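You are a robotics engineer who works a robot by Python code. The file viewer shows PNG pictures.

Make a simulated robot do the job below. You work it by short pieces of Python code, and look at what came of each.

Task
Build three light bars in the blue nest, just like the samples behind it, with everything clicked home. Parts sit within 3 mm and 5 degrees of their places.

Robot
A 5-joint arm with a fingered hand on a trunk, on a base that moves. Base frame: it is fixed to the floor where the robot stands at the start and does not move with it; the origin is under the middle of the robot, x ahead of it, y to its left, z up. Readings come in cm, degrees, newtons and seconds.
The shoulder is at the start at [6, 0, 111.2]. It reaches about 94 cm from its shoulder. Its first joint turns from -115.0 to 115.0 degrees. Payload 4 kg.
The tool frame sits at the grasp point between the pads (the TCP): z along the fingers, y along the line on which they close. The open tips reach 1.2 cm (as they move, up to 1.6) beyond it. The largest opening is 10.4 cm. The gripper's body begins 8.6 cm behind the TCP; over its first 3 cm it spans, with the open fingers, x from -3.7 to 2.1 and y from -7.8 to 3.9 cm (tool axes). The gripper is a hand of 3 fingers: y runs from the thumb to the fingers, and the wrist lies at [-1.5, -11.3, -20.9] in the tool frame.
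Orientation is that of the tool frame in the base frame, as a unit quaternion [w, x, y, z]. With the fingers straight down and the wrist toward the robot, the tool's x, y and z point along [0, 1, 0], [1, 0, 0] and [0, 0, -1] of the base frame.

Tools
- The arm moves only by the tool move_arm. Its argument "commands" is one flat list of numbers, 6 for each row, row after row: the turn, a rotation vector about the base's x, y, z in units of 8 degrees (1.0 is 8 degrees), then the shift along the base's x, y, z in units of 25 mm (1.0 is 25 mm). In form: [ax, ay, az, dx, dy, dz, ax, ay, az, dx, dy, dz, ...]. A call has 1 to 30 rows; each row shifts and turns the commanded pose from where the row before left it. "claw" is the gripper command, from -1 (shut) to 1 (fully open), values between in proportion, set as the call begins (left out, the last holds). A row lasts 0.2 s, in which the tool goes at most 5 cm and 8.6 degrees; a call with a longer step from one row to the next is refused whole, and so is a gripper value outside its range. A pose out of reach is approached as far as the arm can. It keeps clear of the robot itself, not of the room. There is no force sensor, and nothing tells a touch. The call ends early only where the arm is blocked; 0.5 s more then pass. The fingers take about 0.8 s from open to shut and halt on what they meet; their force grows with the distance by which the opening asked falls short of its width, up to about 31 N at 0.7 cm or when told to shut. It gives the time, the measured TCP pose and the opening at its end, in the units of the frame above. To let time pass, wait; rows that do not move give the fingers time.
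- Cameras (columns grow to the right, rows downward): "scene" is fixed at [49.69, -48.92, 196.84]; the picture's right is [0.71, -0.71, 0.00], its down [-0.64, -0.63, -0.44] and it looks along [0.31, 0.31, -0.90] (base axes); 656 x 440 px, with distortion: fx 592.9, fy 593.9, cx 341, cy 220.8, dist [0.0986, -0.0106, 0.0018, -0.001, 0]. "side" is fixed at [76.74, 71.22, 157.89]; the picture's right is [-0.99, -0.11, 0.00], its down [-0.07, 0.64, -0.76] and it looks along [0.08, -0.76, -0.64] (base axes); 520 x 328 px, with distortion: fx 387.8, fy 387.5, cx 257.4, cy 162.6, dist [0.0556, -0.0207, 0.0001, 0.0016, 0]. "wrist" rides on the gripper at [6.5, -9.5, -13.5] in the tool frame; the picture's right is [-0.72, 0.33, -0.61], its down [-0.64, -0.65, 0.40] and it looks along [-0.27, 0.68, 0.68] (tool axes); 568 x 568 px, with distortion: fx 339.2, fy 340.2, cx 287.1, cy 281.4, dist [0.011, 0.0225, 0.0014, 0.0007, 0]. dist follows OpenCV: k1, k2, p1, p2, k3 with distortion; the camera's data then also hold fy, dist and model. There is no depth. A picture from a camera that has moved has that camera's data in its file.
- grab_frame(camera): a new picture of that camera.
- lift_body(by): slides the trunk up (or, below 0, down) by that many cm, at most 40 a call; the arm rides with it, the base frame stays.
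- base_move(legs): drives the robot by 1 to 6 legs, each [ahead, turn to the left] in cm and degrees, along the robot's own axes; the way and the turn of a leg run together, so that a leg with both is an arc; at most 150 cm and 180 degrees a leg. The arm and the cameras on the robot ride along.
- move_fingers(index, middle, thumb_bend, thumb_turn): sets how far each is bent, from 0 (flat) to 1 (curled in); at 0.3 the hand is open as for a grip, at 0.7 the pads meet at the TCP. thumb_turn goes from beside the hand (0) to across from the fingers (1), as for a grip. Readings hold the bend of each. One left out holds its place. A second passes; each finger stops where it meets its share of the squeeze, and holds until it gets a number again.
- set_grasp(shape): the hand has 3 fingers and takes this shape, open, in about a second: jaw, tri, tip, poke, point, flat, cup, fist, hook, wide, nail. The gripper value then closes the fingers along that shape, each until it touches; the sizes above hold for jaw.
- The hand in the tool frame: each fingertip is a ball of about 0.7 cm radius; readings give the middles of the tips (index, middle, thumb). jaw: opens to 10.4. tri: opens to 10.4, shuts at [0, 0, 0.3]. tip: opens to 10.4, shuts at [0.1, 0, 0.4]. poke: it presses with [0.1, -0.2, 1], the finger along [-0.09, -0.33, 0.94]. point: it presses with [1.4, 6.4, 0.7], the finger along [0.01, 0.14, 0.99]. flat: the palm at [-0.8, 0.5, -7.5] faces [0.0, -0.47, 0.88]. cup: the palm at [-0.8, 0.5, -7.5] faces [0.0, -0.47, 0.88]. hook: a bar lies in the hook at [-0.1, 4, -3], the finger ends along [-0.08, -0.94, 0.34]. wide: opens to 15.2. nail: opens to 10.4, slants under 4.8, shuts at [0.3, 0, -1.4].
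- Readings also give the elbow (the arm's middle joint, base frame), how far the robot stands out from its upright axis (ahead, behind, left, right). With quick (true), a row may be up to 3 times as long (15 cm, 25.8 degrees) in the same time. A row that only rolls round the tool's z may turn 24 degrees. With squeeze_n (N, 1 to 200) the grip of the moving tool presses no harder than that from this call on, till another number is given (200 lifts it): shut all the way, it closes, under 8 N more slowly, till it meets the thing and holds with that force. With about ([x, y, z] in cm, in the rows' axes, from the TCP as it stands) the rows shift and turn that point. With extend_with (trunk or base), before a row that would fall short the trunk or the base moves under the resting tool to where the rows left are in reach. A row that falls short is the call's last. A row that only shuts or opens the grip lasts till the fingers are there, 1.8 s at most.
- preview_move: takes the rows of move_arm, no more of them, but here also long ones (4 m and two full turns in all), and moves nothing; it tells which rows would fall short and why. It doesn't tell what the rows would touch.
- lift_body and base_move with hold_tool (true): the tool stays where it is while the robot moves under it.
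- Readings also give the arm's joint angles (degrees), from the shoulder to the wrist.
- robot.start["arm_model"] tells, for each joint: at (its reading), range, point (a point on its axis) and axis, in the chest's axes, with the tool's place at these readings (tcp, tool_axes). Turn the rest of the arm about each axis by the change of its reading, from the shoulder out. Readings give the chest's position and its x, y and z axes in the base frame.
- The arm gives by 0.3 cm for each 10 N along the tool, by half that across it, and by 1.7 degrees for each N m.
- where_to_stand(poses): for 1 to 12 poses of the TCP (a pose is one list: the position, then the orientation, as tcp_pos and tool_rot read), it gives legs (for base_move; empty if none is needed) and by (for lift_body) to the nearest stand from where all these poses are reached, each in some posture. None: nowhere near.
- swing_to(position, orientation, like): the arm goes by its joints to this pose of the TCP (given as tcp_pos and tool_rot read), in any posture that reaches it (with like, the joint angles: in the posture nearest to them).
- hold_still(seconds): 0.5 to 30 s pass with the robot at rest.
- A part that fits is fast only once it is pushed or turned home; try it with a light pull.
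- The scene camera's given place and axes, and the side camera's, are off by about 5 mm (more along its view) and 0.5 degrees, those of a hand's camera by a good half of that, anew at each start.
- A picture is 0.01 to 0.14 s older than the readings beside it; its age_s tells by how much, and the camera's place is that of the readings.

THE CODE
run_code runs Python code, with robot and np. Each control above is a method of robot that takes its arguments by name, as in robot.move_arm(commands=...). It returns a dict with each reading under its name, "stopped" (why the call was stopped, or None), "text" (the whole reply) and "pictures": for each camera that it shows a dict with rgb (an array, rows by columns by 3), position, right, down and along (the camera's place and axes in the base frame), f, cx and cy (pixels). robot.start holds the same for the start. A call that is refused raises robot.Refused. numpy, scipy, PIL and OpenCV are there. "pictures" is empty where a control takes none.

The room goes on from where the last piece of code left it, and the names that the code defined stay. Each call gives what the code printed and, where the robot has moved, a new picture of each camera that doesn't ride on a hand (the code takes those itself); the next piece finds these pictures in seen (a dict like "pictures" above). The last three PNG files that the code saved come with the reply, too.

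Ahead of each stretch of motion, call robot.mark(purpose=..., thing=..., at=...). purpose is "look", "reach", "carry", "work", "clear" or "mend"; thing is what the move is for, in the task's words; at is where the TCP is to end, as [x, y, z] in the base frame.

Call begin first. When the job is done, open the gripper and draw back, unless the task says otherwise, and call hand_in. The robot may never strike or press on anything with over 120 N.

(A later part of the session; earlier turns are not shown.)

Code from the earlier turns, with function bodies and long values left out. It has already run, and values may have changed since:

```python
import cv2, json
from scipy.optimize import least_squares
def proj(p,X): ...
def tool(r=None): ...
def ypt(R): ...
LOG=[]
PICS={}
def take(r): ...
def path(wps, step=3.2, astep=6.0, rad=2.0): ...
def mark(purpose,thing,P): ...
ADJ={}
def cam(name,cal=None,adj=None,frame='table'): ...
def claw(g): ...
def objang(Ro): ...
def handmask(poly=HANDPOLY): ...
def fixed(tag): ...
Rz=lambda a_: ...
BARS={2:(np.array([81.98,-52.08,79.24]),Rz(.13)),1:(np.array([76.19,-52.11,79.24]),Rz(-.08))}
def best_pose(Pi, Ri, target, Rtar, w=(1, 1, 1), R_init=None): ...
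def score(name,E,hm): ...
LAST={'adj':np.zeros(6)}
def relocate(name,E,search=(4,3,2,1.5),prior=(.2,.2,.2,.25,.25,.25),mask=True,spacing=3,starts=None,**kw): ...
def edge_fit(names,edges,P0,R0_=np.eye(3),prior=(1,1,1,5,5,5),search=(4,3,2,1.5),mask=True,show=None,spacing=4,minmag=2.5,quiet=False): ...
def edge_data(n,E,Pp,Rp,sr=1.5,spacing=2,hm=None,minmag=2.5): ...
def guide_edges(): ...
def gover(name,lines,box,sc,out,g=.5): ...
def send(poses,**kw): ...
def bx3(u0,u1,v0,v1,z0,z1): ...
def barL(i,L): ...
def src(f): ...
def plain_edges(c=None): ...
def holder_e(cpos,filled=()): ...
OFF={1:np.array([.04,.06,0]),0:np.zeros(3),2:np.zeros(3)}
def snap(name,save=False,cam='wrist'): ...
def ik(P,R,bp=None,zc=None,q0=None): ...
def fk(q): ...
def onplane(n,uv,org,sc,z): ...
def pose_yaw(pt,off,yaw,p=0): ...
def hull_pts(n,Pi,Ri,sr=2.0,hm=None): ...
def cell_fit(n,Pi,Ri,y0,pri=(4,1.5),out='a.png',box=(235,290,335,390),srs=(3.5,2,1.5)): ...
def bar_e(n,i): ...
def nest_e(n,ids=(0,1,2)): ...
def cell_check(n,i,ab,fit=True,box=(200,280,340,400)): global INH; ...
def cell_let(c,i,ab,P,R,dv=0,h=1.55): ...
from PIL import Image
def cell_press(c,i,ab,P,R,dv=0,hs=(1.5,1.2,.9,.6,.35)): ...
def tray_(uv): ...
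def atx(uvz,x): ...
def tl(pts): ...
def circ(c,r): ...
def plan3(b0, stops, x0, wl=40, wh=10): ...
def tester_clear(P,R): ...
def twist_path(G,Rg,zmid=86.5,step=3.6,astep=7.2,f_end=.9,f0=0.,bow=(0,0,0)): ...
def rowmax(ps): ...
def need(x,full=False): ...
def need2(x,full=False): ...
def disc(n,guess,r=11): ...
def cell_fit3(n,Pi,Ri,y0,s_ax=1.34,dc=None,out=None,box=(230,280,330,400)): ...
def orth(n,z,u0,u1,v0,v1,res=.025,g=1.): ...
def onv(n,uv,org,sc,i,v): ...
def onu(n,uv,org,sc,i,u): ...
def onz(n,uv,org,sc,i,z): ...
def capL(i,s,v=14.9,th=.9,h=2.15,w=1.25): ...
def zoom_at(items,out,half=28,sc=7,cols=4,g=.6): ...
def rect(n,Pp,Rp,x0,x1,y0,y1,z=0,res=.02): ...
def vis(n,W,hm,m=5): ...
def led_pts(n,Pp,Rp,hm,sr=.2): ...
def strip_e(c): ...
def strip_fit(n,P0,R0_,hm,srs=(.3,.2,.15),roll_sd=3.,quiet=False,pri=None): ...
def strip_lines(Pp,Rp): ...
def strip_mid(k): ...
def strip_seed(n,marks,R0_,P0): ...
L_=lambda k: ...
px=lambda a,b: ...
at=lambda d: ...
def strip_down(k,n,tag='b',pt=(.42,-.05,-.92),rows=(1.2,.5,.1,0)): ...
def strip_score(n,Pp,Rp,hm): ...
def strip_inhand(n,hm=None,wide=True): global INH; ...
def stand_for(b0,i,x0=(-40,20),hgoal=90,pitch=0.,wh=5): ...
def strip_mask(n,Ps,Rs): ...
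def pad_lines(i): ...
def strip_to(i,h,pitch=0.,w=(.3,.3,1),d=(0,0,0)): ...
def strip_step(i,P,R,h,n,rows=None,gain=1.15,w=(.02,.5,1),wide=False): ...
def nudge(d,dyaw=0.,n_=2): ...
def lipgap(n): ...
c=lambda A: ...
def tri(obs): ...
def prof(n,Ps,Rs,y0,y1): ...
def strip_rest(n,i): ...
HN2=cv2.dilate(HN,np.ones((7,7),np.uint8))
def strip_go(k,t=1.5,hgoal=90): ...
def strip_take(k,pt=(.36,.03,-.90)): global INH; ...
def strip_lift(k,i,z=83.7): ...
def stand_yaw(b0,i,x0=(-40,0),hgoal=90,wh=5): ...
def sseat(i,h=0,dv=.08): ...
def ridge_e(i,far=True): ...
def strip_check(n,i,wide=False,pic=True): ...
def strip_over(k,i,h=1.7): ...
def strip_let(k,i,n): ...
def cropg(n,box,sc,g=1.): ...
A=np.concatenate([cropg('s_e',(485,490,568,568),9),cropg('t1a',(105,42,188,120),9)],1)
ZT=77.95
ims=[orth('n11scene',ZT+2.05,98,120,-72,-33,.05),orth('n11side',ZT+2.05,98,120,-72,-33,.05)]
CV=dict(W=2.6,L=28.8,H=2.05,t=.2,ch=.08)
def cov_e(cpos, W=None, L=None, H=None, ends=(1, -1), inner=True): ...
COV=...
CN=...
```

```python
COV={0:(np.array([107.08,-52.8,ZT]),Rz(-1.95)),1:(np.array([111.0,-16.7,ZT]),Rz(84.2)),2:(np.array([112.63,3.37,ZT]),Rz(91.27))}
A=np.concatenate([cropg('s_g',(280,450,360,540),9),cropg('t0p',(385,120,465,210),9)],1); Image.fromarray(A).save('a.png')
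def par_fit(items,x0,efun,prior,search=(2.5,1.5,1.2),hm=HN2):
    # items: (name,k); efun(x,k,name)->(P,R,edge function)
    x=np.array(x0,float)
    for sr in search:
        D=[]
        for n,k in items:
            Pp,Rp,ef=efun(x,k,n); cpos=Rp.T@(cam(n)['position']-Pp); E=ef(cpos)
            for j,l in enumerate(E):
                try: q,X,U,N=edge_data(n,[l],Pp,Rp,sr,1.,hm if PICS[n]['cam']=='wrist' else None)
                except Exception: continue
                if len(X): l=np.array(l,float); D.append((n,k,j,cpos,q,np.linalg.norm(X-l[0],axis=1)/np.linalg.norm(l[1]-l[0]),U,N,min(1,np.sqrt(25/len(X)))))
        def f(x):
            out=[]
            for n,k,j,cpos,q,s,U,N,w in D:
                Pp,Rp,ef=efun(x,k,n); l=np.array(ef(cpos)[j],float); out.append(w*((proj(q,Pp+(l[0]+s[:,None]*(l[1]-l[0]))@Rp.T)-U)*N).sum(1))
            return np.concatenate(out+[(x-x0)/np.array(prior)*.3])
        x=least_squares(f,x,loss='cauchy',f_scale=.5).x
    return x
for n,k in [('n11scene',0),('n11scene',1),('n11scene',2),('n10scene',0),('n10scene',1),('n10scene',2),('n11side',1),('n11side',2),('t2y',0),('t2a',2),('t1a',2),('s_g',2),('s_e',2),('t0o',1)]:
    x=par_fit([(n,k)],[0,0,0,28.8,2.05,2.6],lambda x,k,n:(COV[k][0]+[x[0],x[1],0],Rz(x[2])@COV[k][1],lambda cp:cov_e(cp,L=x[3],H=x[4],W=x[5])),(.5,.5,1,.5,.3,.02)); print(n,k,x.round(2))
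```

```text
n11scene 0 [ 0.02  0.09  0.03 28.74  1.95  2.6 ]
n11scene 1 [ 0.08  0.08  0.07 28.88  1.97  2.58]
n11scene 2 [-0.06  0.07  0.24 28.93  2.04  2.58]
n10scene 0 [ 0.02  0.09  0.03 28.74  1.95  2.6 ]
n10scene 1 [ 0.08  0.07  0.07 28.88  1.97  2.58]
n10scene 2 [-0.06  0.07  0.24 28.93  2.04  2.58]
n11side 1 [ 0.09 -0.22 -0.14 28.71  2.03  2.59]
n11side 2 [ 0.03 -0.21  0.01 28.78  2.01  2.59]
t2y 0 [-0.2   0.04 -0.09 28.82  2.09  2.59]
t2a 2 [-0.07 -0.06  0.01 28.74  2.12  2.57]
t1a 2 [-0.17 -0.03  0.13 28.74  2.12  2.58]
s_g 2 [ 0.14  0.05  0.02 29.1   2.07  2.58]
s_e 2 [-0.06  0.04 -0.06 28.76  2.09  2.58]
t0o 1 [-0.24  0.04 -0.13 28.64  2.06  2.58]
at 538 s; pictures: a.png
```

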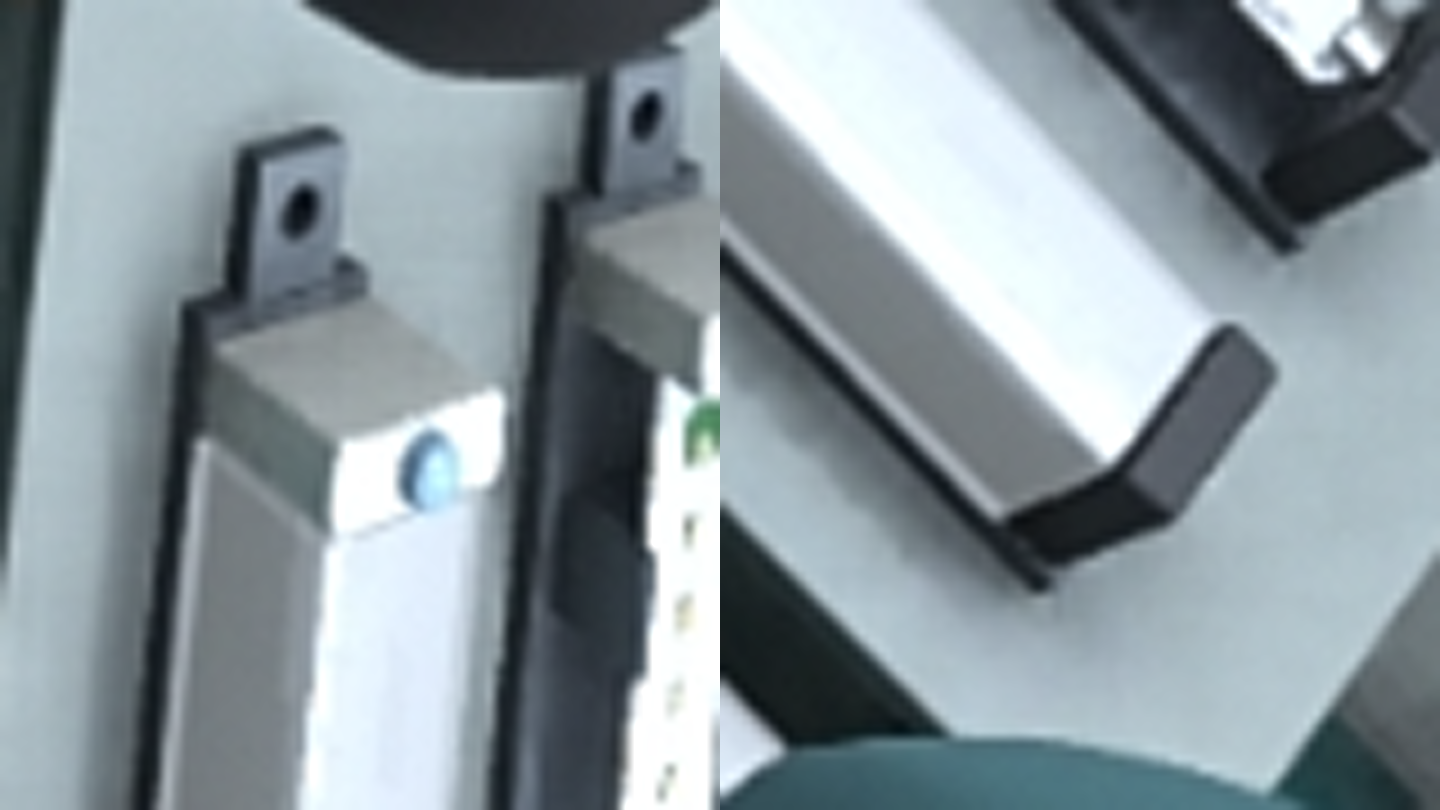

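```python
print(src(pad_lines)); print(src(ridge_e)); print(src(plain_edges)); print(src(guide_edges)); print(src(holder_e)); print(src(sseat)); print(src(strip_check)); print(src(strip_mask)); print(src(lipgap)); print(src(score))
items=[]
for n,i in (('t2y',0),('t1y',1),('t0y',2)):
    print(n,ADJ[n])
    for s in (1,-1): items.append((n,BARS[i][0]+[0,s*14.8,1.1],capL(i,s,v=14.95,th=1.0,h=2.2,w=1.25)))
zoom_at(items[0::2]+items[1::2],'a.png',half=45,sc=6,cols=3)
```

```text
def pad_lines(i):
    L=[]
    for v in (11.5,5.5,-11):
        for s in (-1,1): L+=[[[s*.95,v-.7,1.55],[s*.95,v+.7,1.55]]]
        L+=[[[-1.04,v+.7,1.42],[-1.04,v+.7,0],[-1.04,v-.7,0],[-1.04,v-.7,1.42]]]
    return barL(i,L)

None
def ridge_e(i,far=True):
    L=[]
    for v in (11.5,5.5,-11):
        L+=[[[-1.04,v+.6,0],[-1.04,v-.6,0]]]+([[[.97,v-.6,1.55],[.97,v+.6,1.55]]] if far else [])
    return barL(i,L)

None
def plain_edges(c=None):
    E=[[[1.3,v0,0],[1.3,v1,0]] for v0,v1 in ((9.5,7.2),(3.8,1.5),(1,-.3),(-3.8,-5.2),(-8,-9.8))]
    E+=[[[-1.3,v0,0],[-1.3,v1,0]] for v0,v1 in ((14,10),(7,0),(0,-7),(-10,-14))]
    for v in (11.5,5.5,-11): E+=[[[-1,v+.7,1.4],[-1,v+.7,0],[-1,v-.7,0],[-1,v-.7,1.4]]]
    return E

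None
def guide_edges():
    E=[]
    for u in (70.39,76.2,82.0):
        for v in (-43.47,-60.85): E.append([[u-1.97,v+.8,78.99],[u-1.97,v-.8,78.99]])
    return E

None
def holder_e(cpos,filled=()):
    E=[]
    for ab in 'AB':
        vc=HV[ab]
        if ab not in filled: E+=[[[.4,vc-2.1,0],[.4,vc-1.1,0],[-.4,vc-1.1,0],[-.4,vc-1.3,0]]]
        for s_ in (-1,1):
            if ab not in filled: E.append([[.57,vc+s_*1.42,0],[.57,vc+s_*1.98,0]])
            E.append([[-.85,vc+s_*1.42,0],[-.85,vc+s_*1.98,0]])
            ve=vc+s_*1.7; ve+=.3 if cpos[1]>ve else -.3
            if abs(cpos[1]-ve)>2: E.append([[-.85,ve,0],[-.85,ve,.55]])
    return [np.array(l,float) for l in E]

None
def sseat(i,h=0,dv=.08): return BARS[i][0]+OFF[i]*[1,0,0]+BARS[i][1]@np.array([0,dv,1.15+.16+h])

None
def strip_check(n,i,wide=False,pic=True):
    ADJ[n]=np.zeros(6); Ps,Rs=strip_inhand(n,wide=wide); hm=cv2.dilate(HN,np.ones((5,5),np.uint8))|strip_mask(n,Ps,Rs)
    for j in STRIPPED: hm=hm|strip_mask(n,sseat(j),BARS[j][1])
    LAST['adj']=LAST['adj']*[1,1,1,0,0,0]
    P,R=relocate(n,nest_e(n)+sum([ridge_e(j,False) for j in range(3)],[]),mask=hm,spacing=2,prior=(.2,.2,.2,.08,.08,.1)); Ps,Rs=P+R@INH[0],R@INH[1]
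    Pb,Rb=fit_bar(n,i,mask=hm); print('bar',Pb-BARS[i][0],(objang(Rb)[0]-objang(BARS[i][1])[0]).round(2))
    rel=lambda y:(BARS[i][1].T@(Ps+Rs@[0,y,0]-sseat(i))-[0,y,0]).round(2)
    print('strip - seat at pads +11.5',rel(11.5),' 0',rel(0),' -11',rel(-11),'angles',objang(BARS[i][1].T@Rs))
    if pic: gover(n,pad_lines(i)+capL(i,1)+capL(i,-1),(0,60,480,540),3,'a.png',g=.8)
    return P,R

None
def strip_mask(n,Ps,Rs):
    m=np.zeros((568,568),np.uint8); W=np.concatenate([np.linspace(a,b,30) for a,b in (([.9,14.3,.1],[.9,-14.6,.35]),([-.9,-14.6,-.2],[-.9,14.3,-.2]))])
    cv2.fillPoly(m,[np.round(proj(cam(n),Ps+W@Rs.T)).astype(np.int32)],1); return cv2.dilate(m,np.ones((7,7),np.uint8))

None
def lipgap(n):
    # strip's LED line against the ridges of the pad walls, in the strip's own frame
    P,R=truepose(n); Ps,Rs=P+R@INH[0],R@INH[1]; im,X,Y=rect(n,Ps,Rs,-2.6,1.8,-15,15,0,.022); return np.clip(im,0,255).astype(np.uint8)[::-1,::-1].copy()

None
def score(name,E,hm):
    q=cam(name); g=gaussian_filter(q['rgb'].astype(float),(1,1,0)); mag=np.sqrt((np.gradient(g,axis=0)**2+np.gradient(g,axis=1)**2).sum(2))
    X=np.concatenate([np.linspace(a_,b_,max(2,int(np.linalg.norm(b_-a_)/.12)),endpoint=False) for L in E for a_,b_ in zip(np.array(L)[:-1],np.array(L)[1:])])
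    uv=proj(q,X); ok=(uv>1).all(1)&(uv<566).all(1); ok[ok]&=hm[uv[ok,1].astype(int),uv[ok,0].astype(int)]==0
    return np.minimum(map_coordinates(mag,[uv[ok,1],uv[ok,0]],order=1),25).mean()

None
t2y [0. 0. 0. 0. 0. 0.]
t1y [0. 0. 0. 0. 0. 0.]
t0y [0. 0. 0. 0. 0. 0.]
at 538 s; pictures: a.png
```

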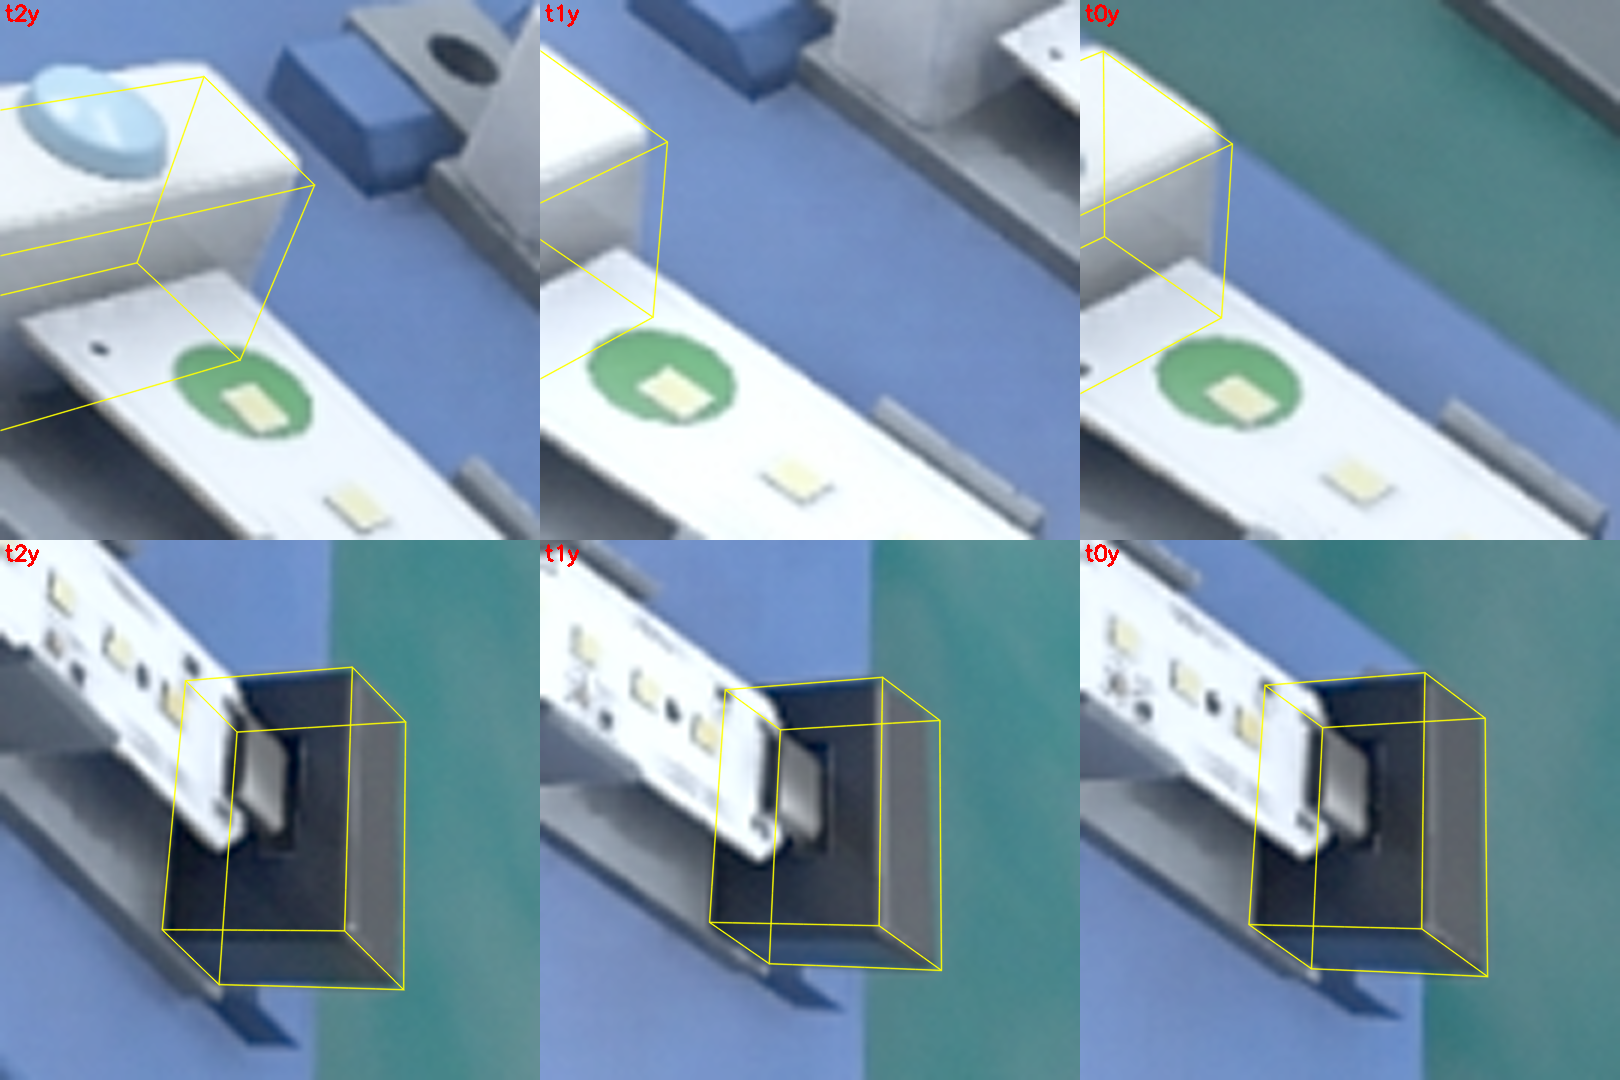

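```python
def cap_e(vw,vb,h=2.2,w=1.25):
    return [[[-w,vw,.15],[-w,vw,h-.25]],[[w,vw,1.5],[w,vw,h-.25]],[[-w+.2,vw,h-.03],[w-.2,vw,h-.03]],
            [[-w+.1,vb,0],[-.2,vb,0]],[[w,vb,1.5],[w,vb,h-.25]],[[-w+.2,vb-.03,h-.03],[w-.2,vb-.03,h-.03]],[[-w,vb-.1,0],[-w,vb-.8,0]]]
for n in ('t2y','t1y','t0y'):
    hm=cv2.dilate(HN2,np.ones((5,5),np.uint8))
    for j in {'t2y':(0,1,2),'t1y':(1,2),'t0y':(2,)}[n]: hm=hm|strip_mask(n,sseat(j),BARS[j][1])
    LAST['adj']=np.zeros(6); relocate(n,nest_e(n)+sum([ridge_e(j,False) for j in range(3)],[]),mask=hm,spacing=2,prior=(.2,.2,.2,.08,.08,.1))
    for i in range(3):
        x=par_fit([(n,i)],[14.6,-14.5,0,2.2],lambda x,k,n:(BARS[k][0]+[x[2],0,0],BARS[k][1],lambda cp:cap_e(x[0],x[1],x[3])),(.3,.3,.1,.03)); print(n,i,x.round(2),'gap',(x[0]-x[1]).round(2),'mid',((x[0]+x[1])/2).round(2))
items=[]
for s in (1,-1):
  for i in range(3): items.append(('t2y',BARS[i][0]+[0,s*14.8,1.1],barL(i,cap_e(14.6,-14.5))))
zoom_at(items,'a.png',half=45,sc=6,cols=3)
```

```text
reloc [ 0.01 -0.19  0.06 -0.03 -0.08  0.08] score [22. 22. 22.]
t2y 0 [ 14.51 -14.72   0.06   2.21] gap 29.23 mid -0.1
t2y 1 [ 14.68 -14.73   0.12   2.18] gap 29.41 mid -0.02
t2y 2 [ 14.51 -14.5   -0.08   2.2 ] gap 29.01 mid 0.01
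reloc [ 0.05 -0.15  0.06  0.04 -0.03  0.12] score [22.5 22.5 22.5]
t1y 0 [ 14.6 -14.5   0.    2.2] gap 29.1 mid 0.05
t1y 1 [ 14.7  -14.62   0.08   2.18] gap 29.32 mid 0.04
t1y 2 [ 14.66 -14.81   0.08   2.01] gap 29.47 mid -0.07
reloc [-0.07 -0.04  0.24 -0.    0.01  0.  ] score [22. 22. 22.]
t0y 0 [ 14.6 -14.5   0.    2.2] gap 29.1 mid 0.05
t0y 1 [ 14.6 -14.5   0.    2.2] gap 29.1 mid 0.05
t0y 2 [ 14.6  -14.8    0.05   2.25] gap 29.39 mid -0.1
at 538 s; pictures: a.png
```

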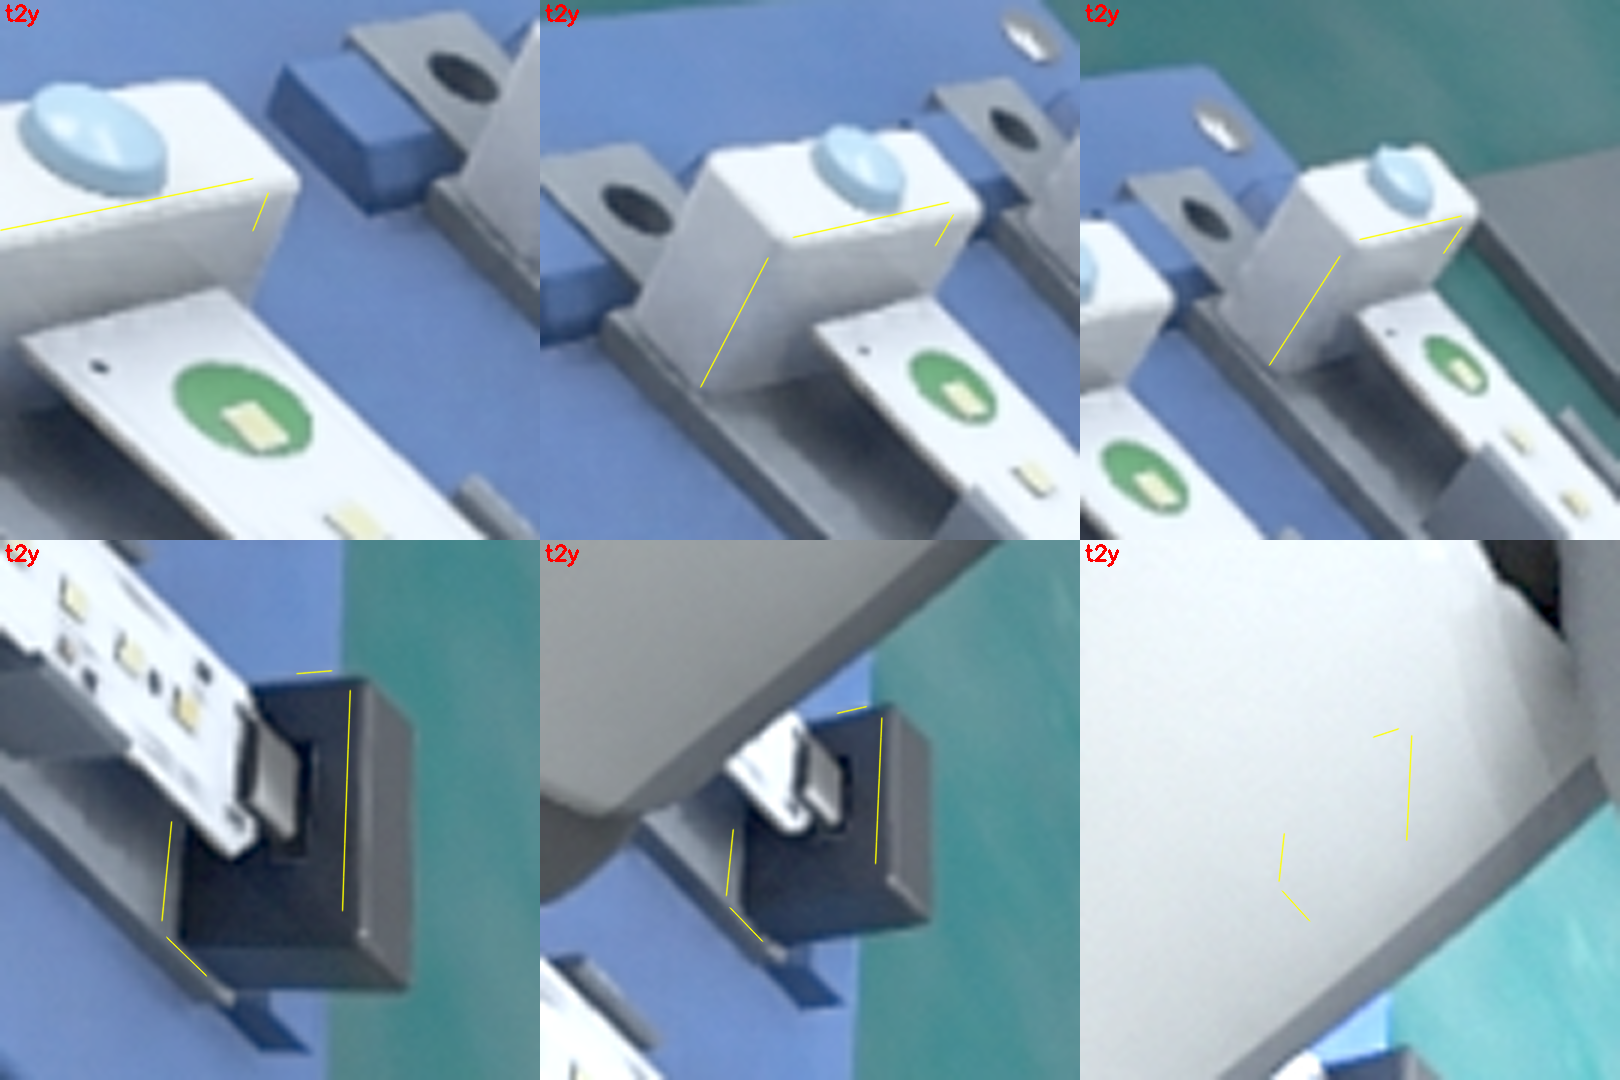

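```python
for n in PICS:
    if n.endswith('side') or n=='side0':
        q=PICS[n]; print(n,{k:(np.round(v,2) if not isinstance(v,(str,dict)) else '') for k,v in q.items() if k not in('rgb','position','right','down','along','dist','f','fy','cx','cy','r','model')}.keys(), q.get('r',{}).get('finger_gap'), q.get('r',{}).get('fingertips')); 
print(LOG[-1].keys())
seen_=set()
for r in LOG[:120]:
    g=r.get('finger_gap')
    if g is not None and round(g,0) not in seen_: seen_.add(round(g,0)); print(r['clock'],g,r['fingertips'],r.get('finger_bends',r.get('bends')))
```

```text
side0 dict_keys(['age_s', 'cam']) None None
f1side dict_keys(['age_s', 'state', 'cam']) None None
f2side dict_keys(['age_s', 'state', 'cam']) None None
f3side dict_keys(['age_s', 'state', 'cam']) None None
n1side dict_keys(['age_s', 'state', 'cam']) None None
n2side dict_keys(['age_s', 'state', 'cam']) None None
n3side dict_keys(['age_s', 'state', 'cam']) None None
n4side dict_keys(['age_s', 'state', 'cam']) None None
n5side dict_keys(['age_s', 'state', 'cam']) None None
n6side dict_keys(['age_s', 'state', 'cam']) None None
n7side dict_keys(['age_s', 'state', 'cam']) None None
n8side dict_keys(['age_s', 'state', 'cam']) None None
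n9side dict_keys(['age_s', 'state', 'cam']) None None
n10side dict_keys(['age_s', 'state', 'cam']) None None
n11side dict_keys(['age_s', 'state', 'cam']) None None
dict_keys(['stopped', 'text', 'clock', 'tcp_pos', 'tool_rot', 'finger_gap', 'shape', 'bend', 'fingertips', 'joint angles', 'elbow', "joints allow a turn about the tool's z of", 'trunk travel left (down, up)', 'robot x, y, heading', 'stands out', 'chest position', 'chest axes'])
2.7 10.36 [[0.53, 5.81, 0.31], [-1.04, 5.89, 0.36], [0.01, -5.94, 0.22]] None
13.5 3.57 [[0.58, 2.31, 0.38], [-1.18, 2.42, 0.43], [0.08, -2.54, 0.3]] None
15.7 2.36 [[0.55, 1.61, 0.43], [-0.95, 1.86, 0.35], [-0.01, -2.01, 0.26]] None
23.5 2.99 [[0.61, 2.02, 0.37], [-1.05, 2.18, 0.36], [-0.11, -2.23, 0.24]] None
36.7 0.64 [[0.57, 0.81, 0.41], [-1.09, 0.97, 0.35], [0.02, -1.04, 0.24]] None
39.2 0.0 [[0.63, 0.29, 0.4], [-1.19, 0.17, 0.27], [-0.16, -0.41, 0.26]] None
70.0 9.18 [[0.03, 5.75, 0.16], [-0.85, -0.47, -4.27], [-0.01, -5.93, 0.17]] None
at 538 s; pictures: none, as the robot has not moved
```

```python
ims=[]
for n in PICS:
    if n.endswith('side') and 'state' in PICS[n]:
        s=PICS[n]['state']; P,R=tool(s); print(n,s.get('shape'),s.get('finger_gap'),P.round(1),ypt(R).round(0))
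for n in ('f1side','f2side','n11side','n10side'):
    P,R=tool(PICS[n]['state']); im,X,Y=rect(n,P,R@np.array([[0,0,1],[0,1,0],[1,0,0]]).T,-14,3,-10,10,0,.04); im=(255*(np.clip(im,0,255)/255)**.6).astype(np.uint8).copy()
    for y in range(-10,11,2): cv2.line(im,(int((y+10)/.04),0),(int((y+10)/.04),8),(255,0,0),1); cv2.putText(im,str(y),(int((y+10)/.04),20),0,.35,(255,0,0),1)
    for z in range(-14,4,2): cv2.line(im,(0,int((z+14)/.04)),(8,int((z+14)/.04)),(255,0,0),1); cv2.putText(im,str(z),(10,int((z+14)/.04)),0,.35,(255,0,0),1)
    ims.append(im)
Image.fromarray(np.concatenate([np.concatenate(ims[:2],1),np.concatenate(ims[2:],1)],0)).save('a.png')
Image.fromarray(cropg('n11side',(80,70,200,200),8,.8)).save('b.png')
```

```text
f1side jaw 0.0 [ 75.9 -49.7  83.9] [ 1. -0. -0.]
f2side jaw 2.97 [ 70.5 -51.   80.2] [-0. -0. -0.]
f3side tip 0.84 [ 81.7 -36.8  81.7] [ 89. -28.  -2.]
n1side tip 0.53 [100.4 -54.6  84.6] [ -0. -29.  -0.]
n2side tip 1.49 [ 69.8 -66.9  86.1] [ 87. -35.  -3.]
n3side nail 1.97 [ 94.2 -57.3  83.3] [33.  5.  0.]
n4side tip 0.55 [ 92.2 -40.3  83. ] [ 3.  8. -0.]
n5side tip 0.0 [ 81.8 -52.4  82.7] [-6.  6.  0.]
n6side tip 1.4 [ 81.9 -56.3  81.9] [  1. -18.   0.]
n7side tip 1.51 [ 78.6 -99.3  84.9] [  2. -18.   1.]
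n8side tip 0.2 [102.6  -7.2  84.9] [ 45. -17.   0.]
n9side nail 0.0 [ 82.  -51.7  84.4] [  1. -39.  -0.]
n10side nail 1.05 [ 73.  -13.3  83.6] [-0.  1. -0.]
n11side nail 2.41 [ 70.5 -52.1  83.7] [ 6. -3. -7.]
at 538 s; pictures: a.png, b.png
```

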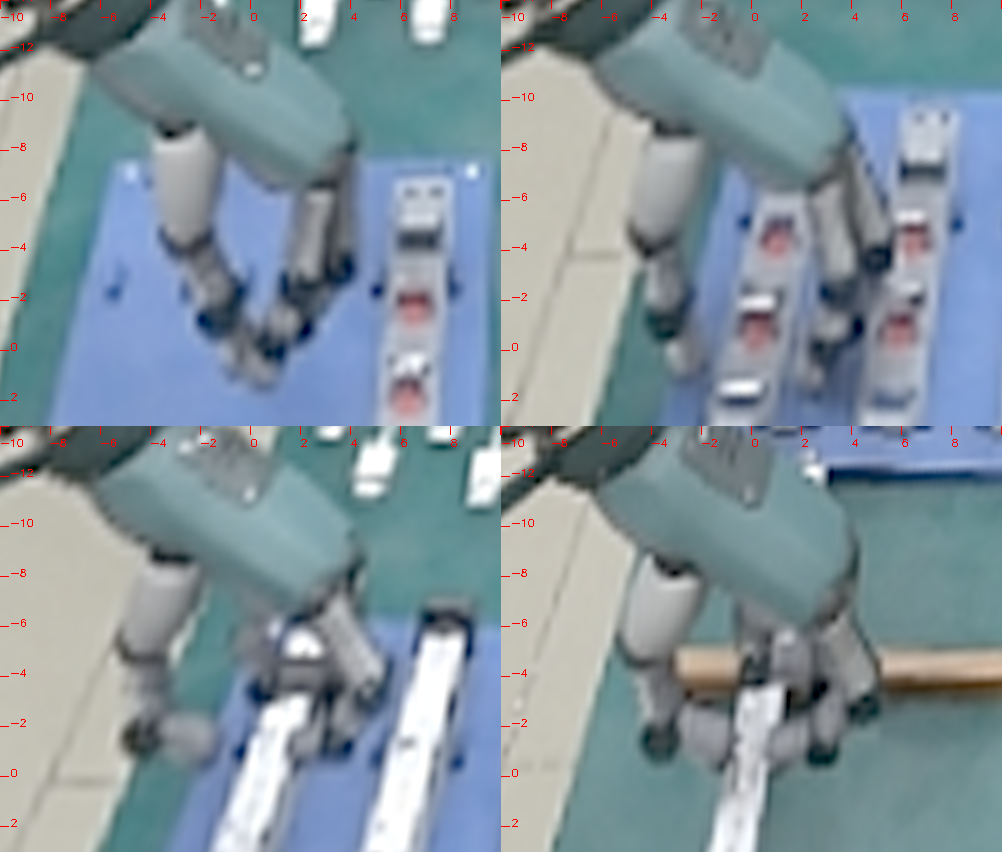

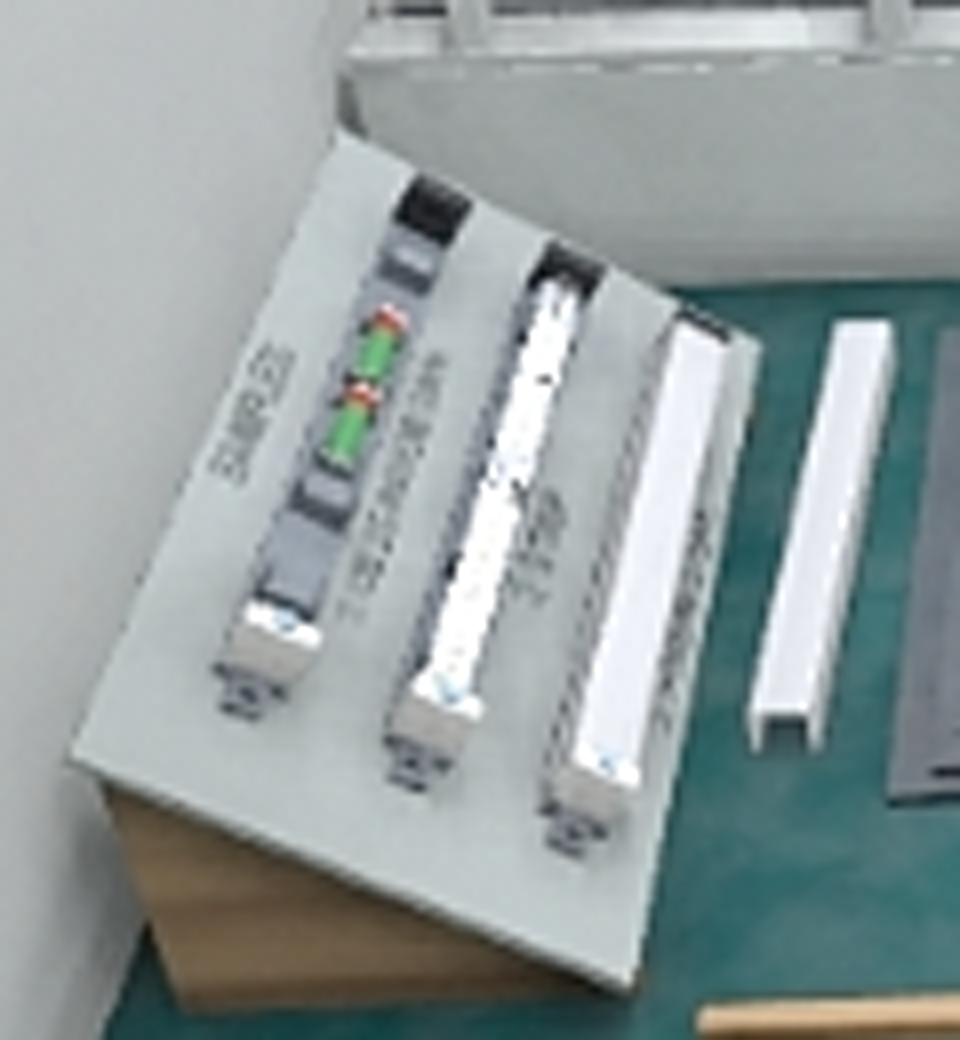

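```python
Image.fromarray(cropg('n11scene',(385,60,625,260),6,.8)).save('a.png')
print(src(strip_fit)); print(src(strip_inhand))
```

```text
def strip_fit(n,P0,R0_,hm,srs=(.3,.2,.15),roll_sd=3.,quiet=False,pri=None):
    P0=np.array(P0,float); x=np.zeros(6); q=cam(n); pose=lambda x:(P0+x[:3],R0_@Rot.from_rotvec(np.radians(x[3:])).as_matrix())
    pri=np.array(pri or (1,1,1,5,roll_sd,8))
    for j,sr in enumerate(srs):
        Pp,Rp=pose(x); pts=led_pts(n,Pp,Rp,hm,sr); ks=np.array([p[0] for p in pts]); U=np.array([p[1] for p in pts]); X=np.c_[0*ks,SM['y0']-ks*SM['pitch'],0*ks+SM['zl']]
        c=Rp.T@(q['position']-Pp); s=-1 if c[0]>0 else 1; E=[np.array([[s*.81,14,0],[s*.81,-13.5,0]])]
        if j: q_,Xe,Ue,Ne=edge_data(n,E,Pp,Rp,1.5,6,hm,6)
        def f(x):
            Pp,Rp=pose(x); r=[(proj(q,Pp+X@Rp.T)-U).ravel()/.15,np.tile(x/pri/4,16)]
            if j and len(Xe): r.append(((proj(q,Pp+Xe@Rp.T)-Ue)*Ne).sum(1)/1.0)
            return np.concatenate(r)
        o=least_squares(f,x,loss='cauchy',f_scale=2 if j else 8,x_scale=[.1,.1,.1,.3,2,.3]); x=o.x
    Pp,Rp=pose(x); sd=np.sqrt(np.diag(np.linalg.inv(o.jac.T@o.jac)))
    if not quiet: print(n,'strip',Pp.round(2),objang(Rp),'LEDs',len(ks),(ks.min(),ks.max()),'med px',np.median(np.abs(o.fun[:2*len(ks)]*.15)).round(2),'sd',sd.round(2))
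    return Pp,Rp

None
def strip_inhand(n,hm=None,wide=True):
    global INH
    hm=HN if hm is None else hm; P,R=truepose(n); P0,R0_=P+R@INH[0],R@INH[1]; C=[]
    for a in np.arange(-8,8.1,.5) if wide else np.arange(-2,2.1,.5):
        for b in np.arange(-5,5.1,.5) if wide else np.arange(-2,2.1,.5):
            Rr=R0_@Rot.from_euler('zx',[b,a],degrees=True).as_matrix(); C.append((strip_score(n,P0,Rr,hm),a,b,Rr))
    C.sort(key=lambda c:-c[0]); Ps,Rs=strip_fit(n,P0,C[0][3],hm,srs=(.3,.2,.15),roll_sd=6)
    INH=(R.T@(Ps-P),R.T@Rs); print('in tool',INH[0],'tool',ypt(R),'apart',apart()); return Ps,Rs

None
at 538 s; pictures: a.png
```

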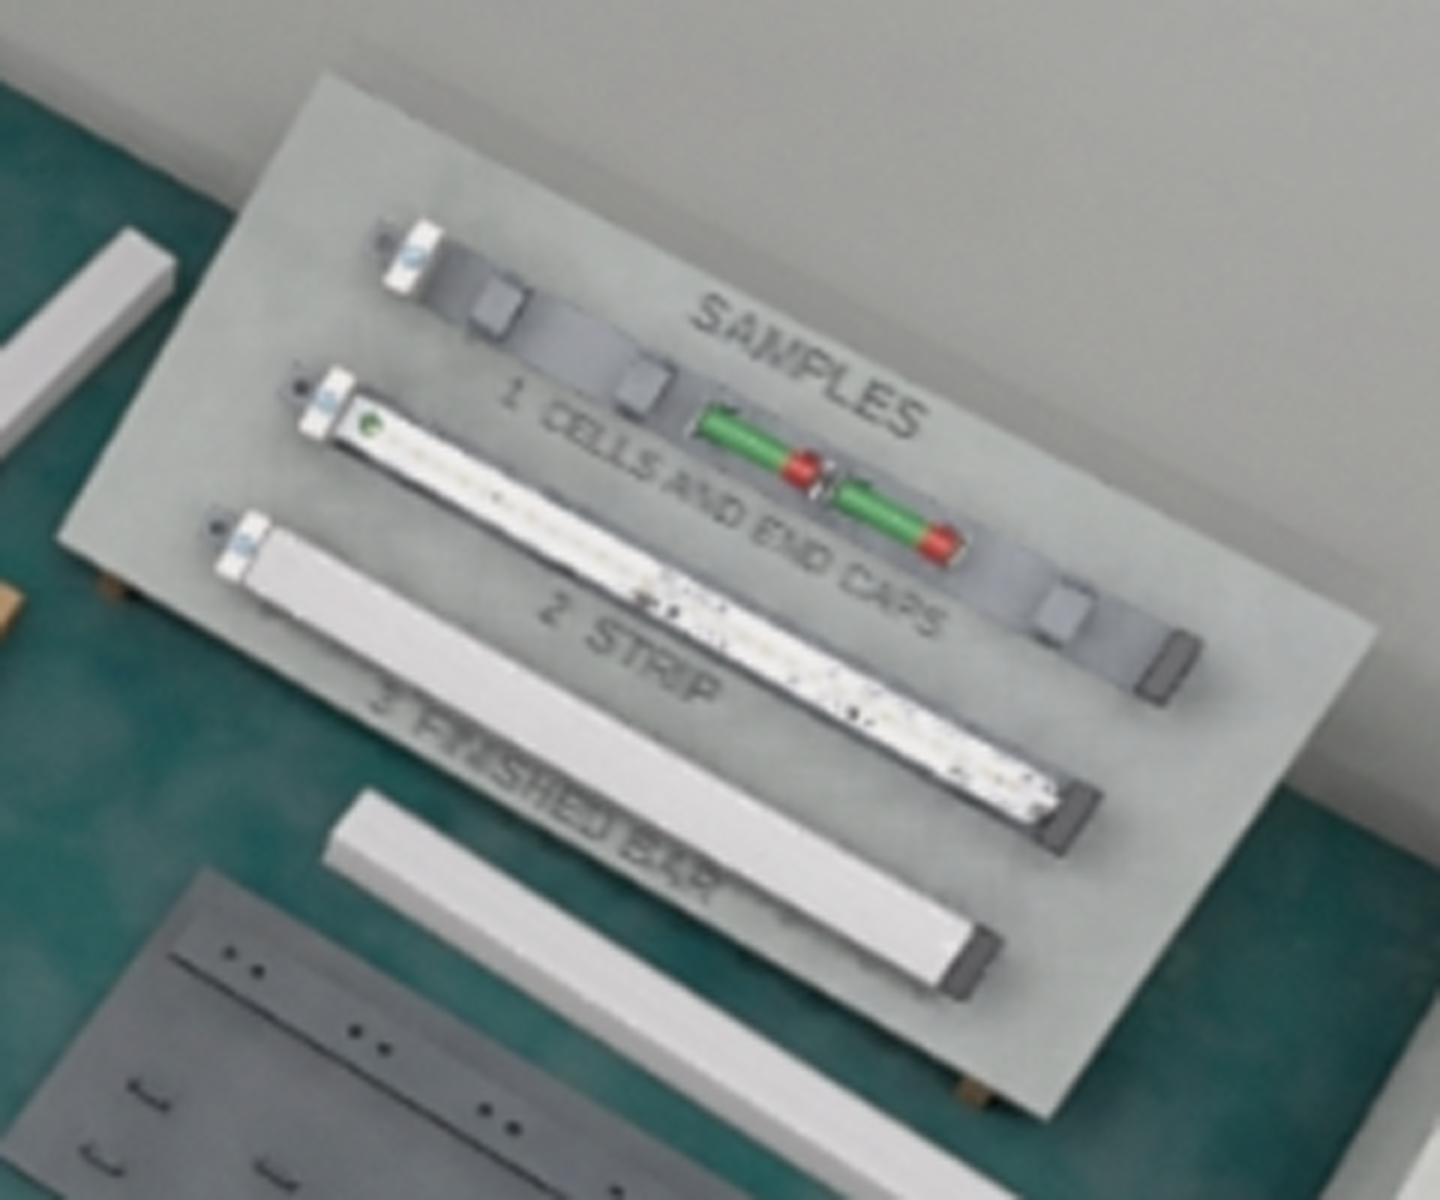

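```python
sc_=lambda p:(np.array(p)+.5)/6-.5+[385,60]; sd_=lambda p:(np.array(p)+.5)/8-.5+[80,70]
for nm,a,b in (('NL',(56,541),(632,978)),('NR',(1048,1122),(764,345)),('FL',(327,68),(72,752)),('FR',(1380,628),(340,130)),('cap3 top near',(217,572),(640,783)),('button3',(243,545),(608,764))):
    print(nm,tri([('n11scene',sc_(a)),('n11side',sd_(b))]).round(2))
```

```text
NL [110.87 -23.05  80.65]
NR [110.87 -64.99  80.37]
FL [127.22 -23.02  92.07]
FR [127.26 -64.83  91.87]
cap3 top near [111.03 -29.7   84.14]
button3 [112.14 -30.02  84.85]
at 538 s; pictures: none, as the robot has not moved
```

```python
TP=np.array([0,-.03,.33]); CV['H']=2.1
SPH=np.array([[0,2.3,.38,.75],[.5,3.3,-1.1,.75],[.9,3.9,-3.3,.85],[0,3.0,-8,1.3],[-1.3,1.8,-3,1.0],[0,-2.4,.27,.8],[0,-3.5,-1.2,.9],[0,-3.7,-4.5,1.3],[6.5,-9.5,-13.5,2.5]])
def cseat(i,h=0,dv=0.): return BARS[i][0]+OFF[i]+BARS[i][1]@np.array([0,dv,h])
for dv in (0,1,2):
    pt=COV[0][0]+COV[0][1]@[0,dv,1.33]
    G,Rg=pose_yaw(pt,TP,-1.95,-12); inh=(Rg.T@(COV[0][0]-G),Rg.T@COV[0][1]); print(dv,G,ypt(Rg),ik(G,Rg))
    G2,R2=best_pose(inh[0],inh[1],cseat(2),BARS[2][1],w=(1,1,5)); print(G2,ik(G2,R2))
    q=dict(cam('t2y',frame='tool')); print(proj(q,inh[0]+np.array([[-1.3,14.4,0],[1.3,14.4,2.1],[-1.3,14.4,2.1],[-1.3,-14.4,0],[1.3,-14.4,2.1]])@inh[1].T).round(0).tolist())
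print([objang(BARS[i][1]) for i in range(3)])
```

```text
0 [107.04 -52.81  79.61] [ -1.95   2.67 -12.  ] (array([89.87, 69.72, 64.  , -2.77,  3.54]), np.float64(3.857103409645677e-05))
left over [-0.88 -0.02 -0.04] tool [ -0.01   1.79 -12.02]
[ 82.06 -51.98  81.08] (array([ 88.7 ,  43.47, 125.63, -38.14,   2.37]), np.float64(8.537891632356097e-05))
[[-30.0, 189.0], [36.0, 135.0], [-22.0, 149.0], [435.0, 515.0], [457.0, 462.0]]
1 [107.07 -51.82  79.61] [ -1.95   3.47 -12.  ] (array([89.18, 69.83, 63.85, -2.76,  4.6 ]), np.float64(5.1138893915339805e-05))
left over [-0.56 -0.02 -0.02] tool [  0.01   2.91 -12.02]
[ 82.06 -50.99  81.07] (array([ 87.71,  43.58, 125.56, -38.22,   3.86]), np.float64(9.320827132106005e-05))
[[-5.0, 210.0], [57.0, 155.0], [4.0, 172.0], [449.0, 523.0], [470.0, 469.0]]
2 [107.11 -50.82  79.61] [ -1.95   4.28 -12.  ] (array([88.49, 69.95, 63.66, -2.74,  5.66]), np.float64(6.383941193924127e-05))
left over [-0.24 -0.01 -0.01] tool [  0.02   4.04 -12.01]
[ 82.06 -50.01  81.07] (array([ 86.72,  43.69, 125.46, -38.28,   5.34]), np.float64(0.00010122211387206674))
[[19.0, 229.0], [77.0, 174.0], [29.0, 193.0], [464.0, 530.0], [483.0, 476.0]]
[array([0.03, 0.  , 0.  ]), array([0.02, 0.  , 0.  ]), array([0.03, 0.  , 0.  ])]
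at 538 s; pictures: none, as the robot has not moved
```

```python
CNM=['cover behind the tray','cover beside the sample board','cover at the left end']
pt=COV[0][0]+COV[0][1]@[0,.5,1.33]
G,Rg=pose_yaw(pt+[-.9,0,2.6],TP,-1.95,-14); print(G,ypt(Rg))
mark('reach',CNM[0],pose_yaw(pt,TP,-1.95,-12)[0])
take(robot.set_grasp(shape='tip'))
ps=path([([88,-52.3,85.0],1,-10),([101,-52.3,84.2],ypt(Rg)[1],-14),(G,ypt(Rg)[1],-14)],step=4.2,rad=5); print(len(ps),rowmax(ps))
r=send(ps,claw=claw(3.5),squeeze_n=10); snap('v0a'); print(r['fingertips'],r['bend']); Image.fromarray(PICS['v0a']['rgb']).save('a.png')
```

```text
[106.15 -52.32  82.21] [ -1.95   3.3  -14.  ]
10 (np.float64(1.81), np.float64(3.99))
t=541.8 P=[106.03 -51.81  82.14] ypt=[ -1.7   3.5 -13.6] err=[-0.11  0.5  -0.07] gap=3.56 base=[ 30.24 -61.04  90.25] zc=111.18 stop=None
[[0.04, 2.5, 0.4], [-0.85, -0.4, -4.7], [-0.02, -2.59, 0.27]] [0.56, 0.93, 0.57, 1.0]
at 542 s; pictures: scene, side, a.png
```

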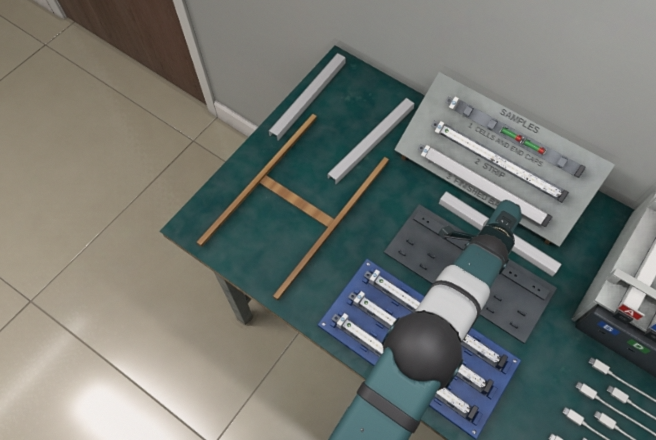

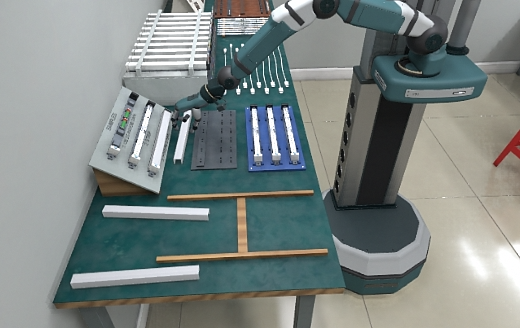

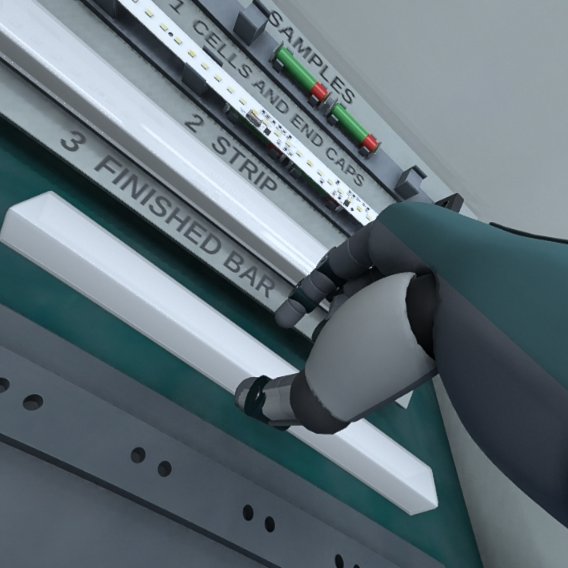

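```python
HT=handmask(np.array([[568,232],[500,220],[430,198],[385,198],[365,220],[325,243],[296,275],[272,305],[272,328],[300,335],[298,368],[240,372],[230,392],[250,418],[300,432],[325,440],[350,428],[436,380],[452,432],[490,480],[568,537]]))
fixed('n12')
def cov_lines(Pp,Rp): return [Pp+np.array(l)@Rp.T for l in bx3(-1.3,1.3,-14.4,14.4,0,CV['H'])]
x=par_fit([('v0a',0)],[0,0,0,28.8,2.1,2.6,0],lambda x,k,n:(COV[k][0]+[x[0],x[1],x[6]],Rz(x[2])@COV[k][1],lambda cp:cov_e(cp,L=x[3],H=x[4],W=x[5])),(.5,.5,1,.5,.3,.02,.01),search=(5,3,2,1.5),hm=HT); print(x.round(2))
x=par_fit([('v0a',0)],[0,0,0,28.8,2.1,2.6,0],lambda x,k,n:(COV[k][0]+[x[0],x[1],x[6]],Rz(x[2])@COV[k][1],lambda cp:cov_e(cp,L=x[3],H=x[4],W=x[5])),(.5,.5,1,.005,.3,.02,.5),search=(5,3,2,1.5),hm=HT); print(x.round(2))
Pp,Rp=COV[0][0]+[x[0],x[1],x[6]],Rz(x[2])@COV[0][1]; E=cov_e(Rp.T@(cam('v0a')['position']-Pp))
gover('v0a',[Pp+np.array(l)@Rp.T for l in E]+[[[110.87,-30,80.55],[110.87,-64.9,80.55]],[[111.03,-31,84.14],[111.03,-59,84.14]]],(0,100,480,540),3,'a.png',g=1)
n='n12side'; P,R=tool(); im,X,Y=rect(n,P,np.array([[0,1,0],[0,0,1],[-1,0,0]]).astype(float),-12,6,-8,10,0,.025); Image.fromarray((255*(np.clip(im,0,255)/255)**.7).astype(np.uint8)).save('b.png')
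```

```text
[-0.21  0.11  0.02 28.62  2.18  2.51 -0.  ]
[-0.13  0.07  0.02 28.8   2.19  2.52 -0.1 ]
at 542 s; pictures: a.png, b.png
```

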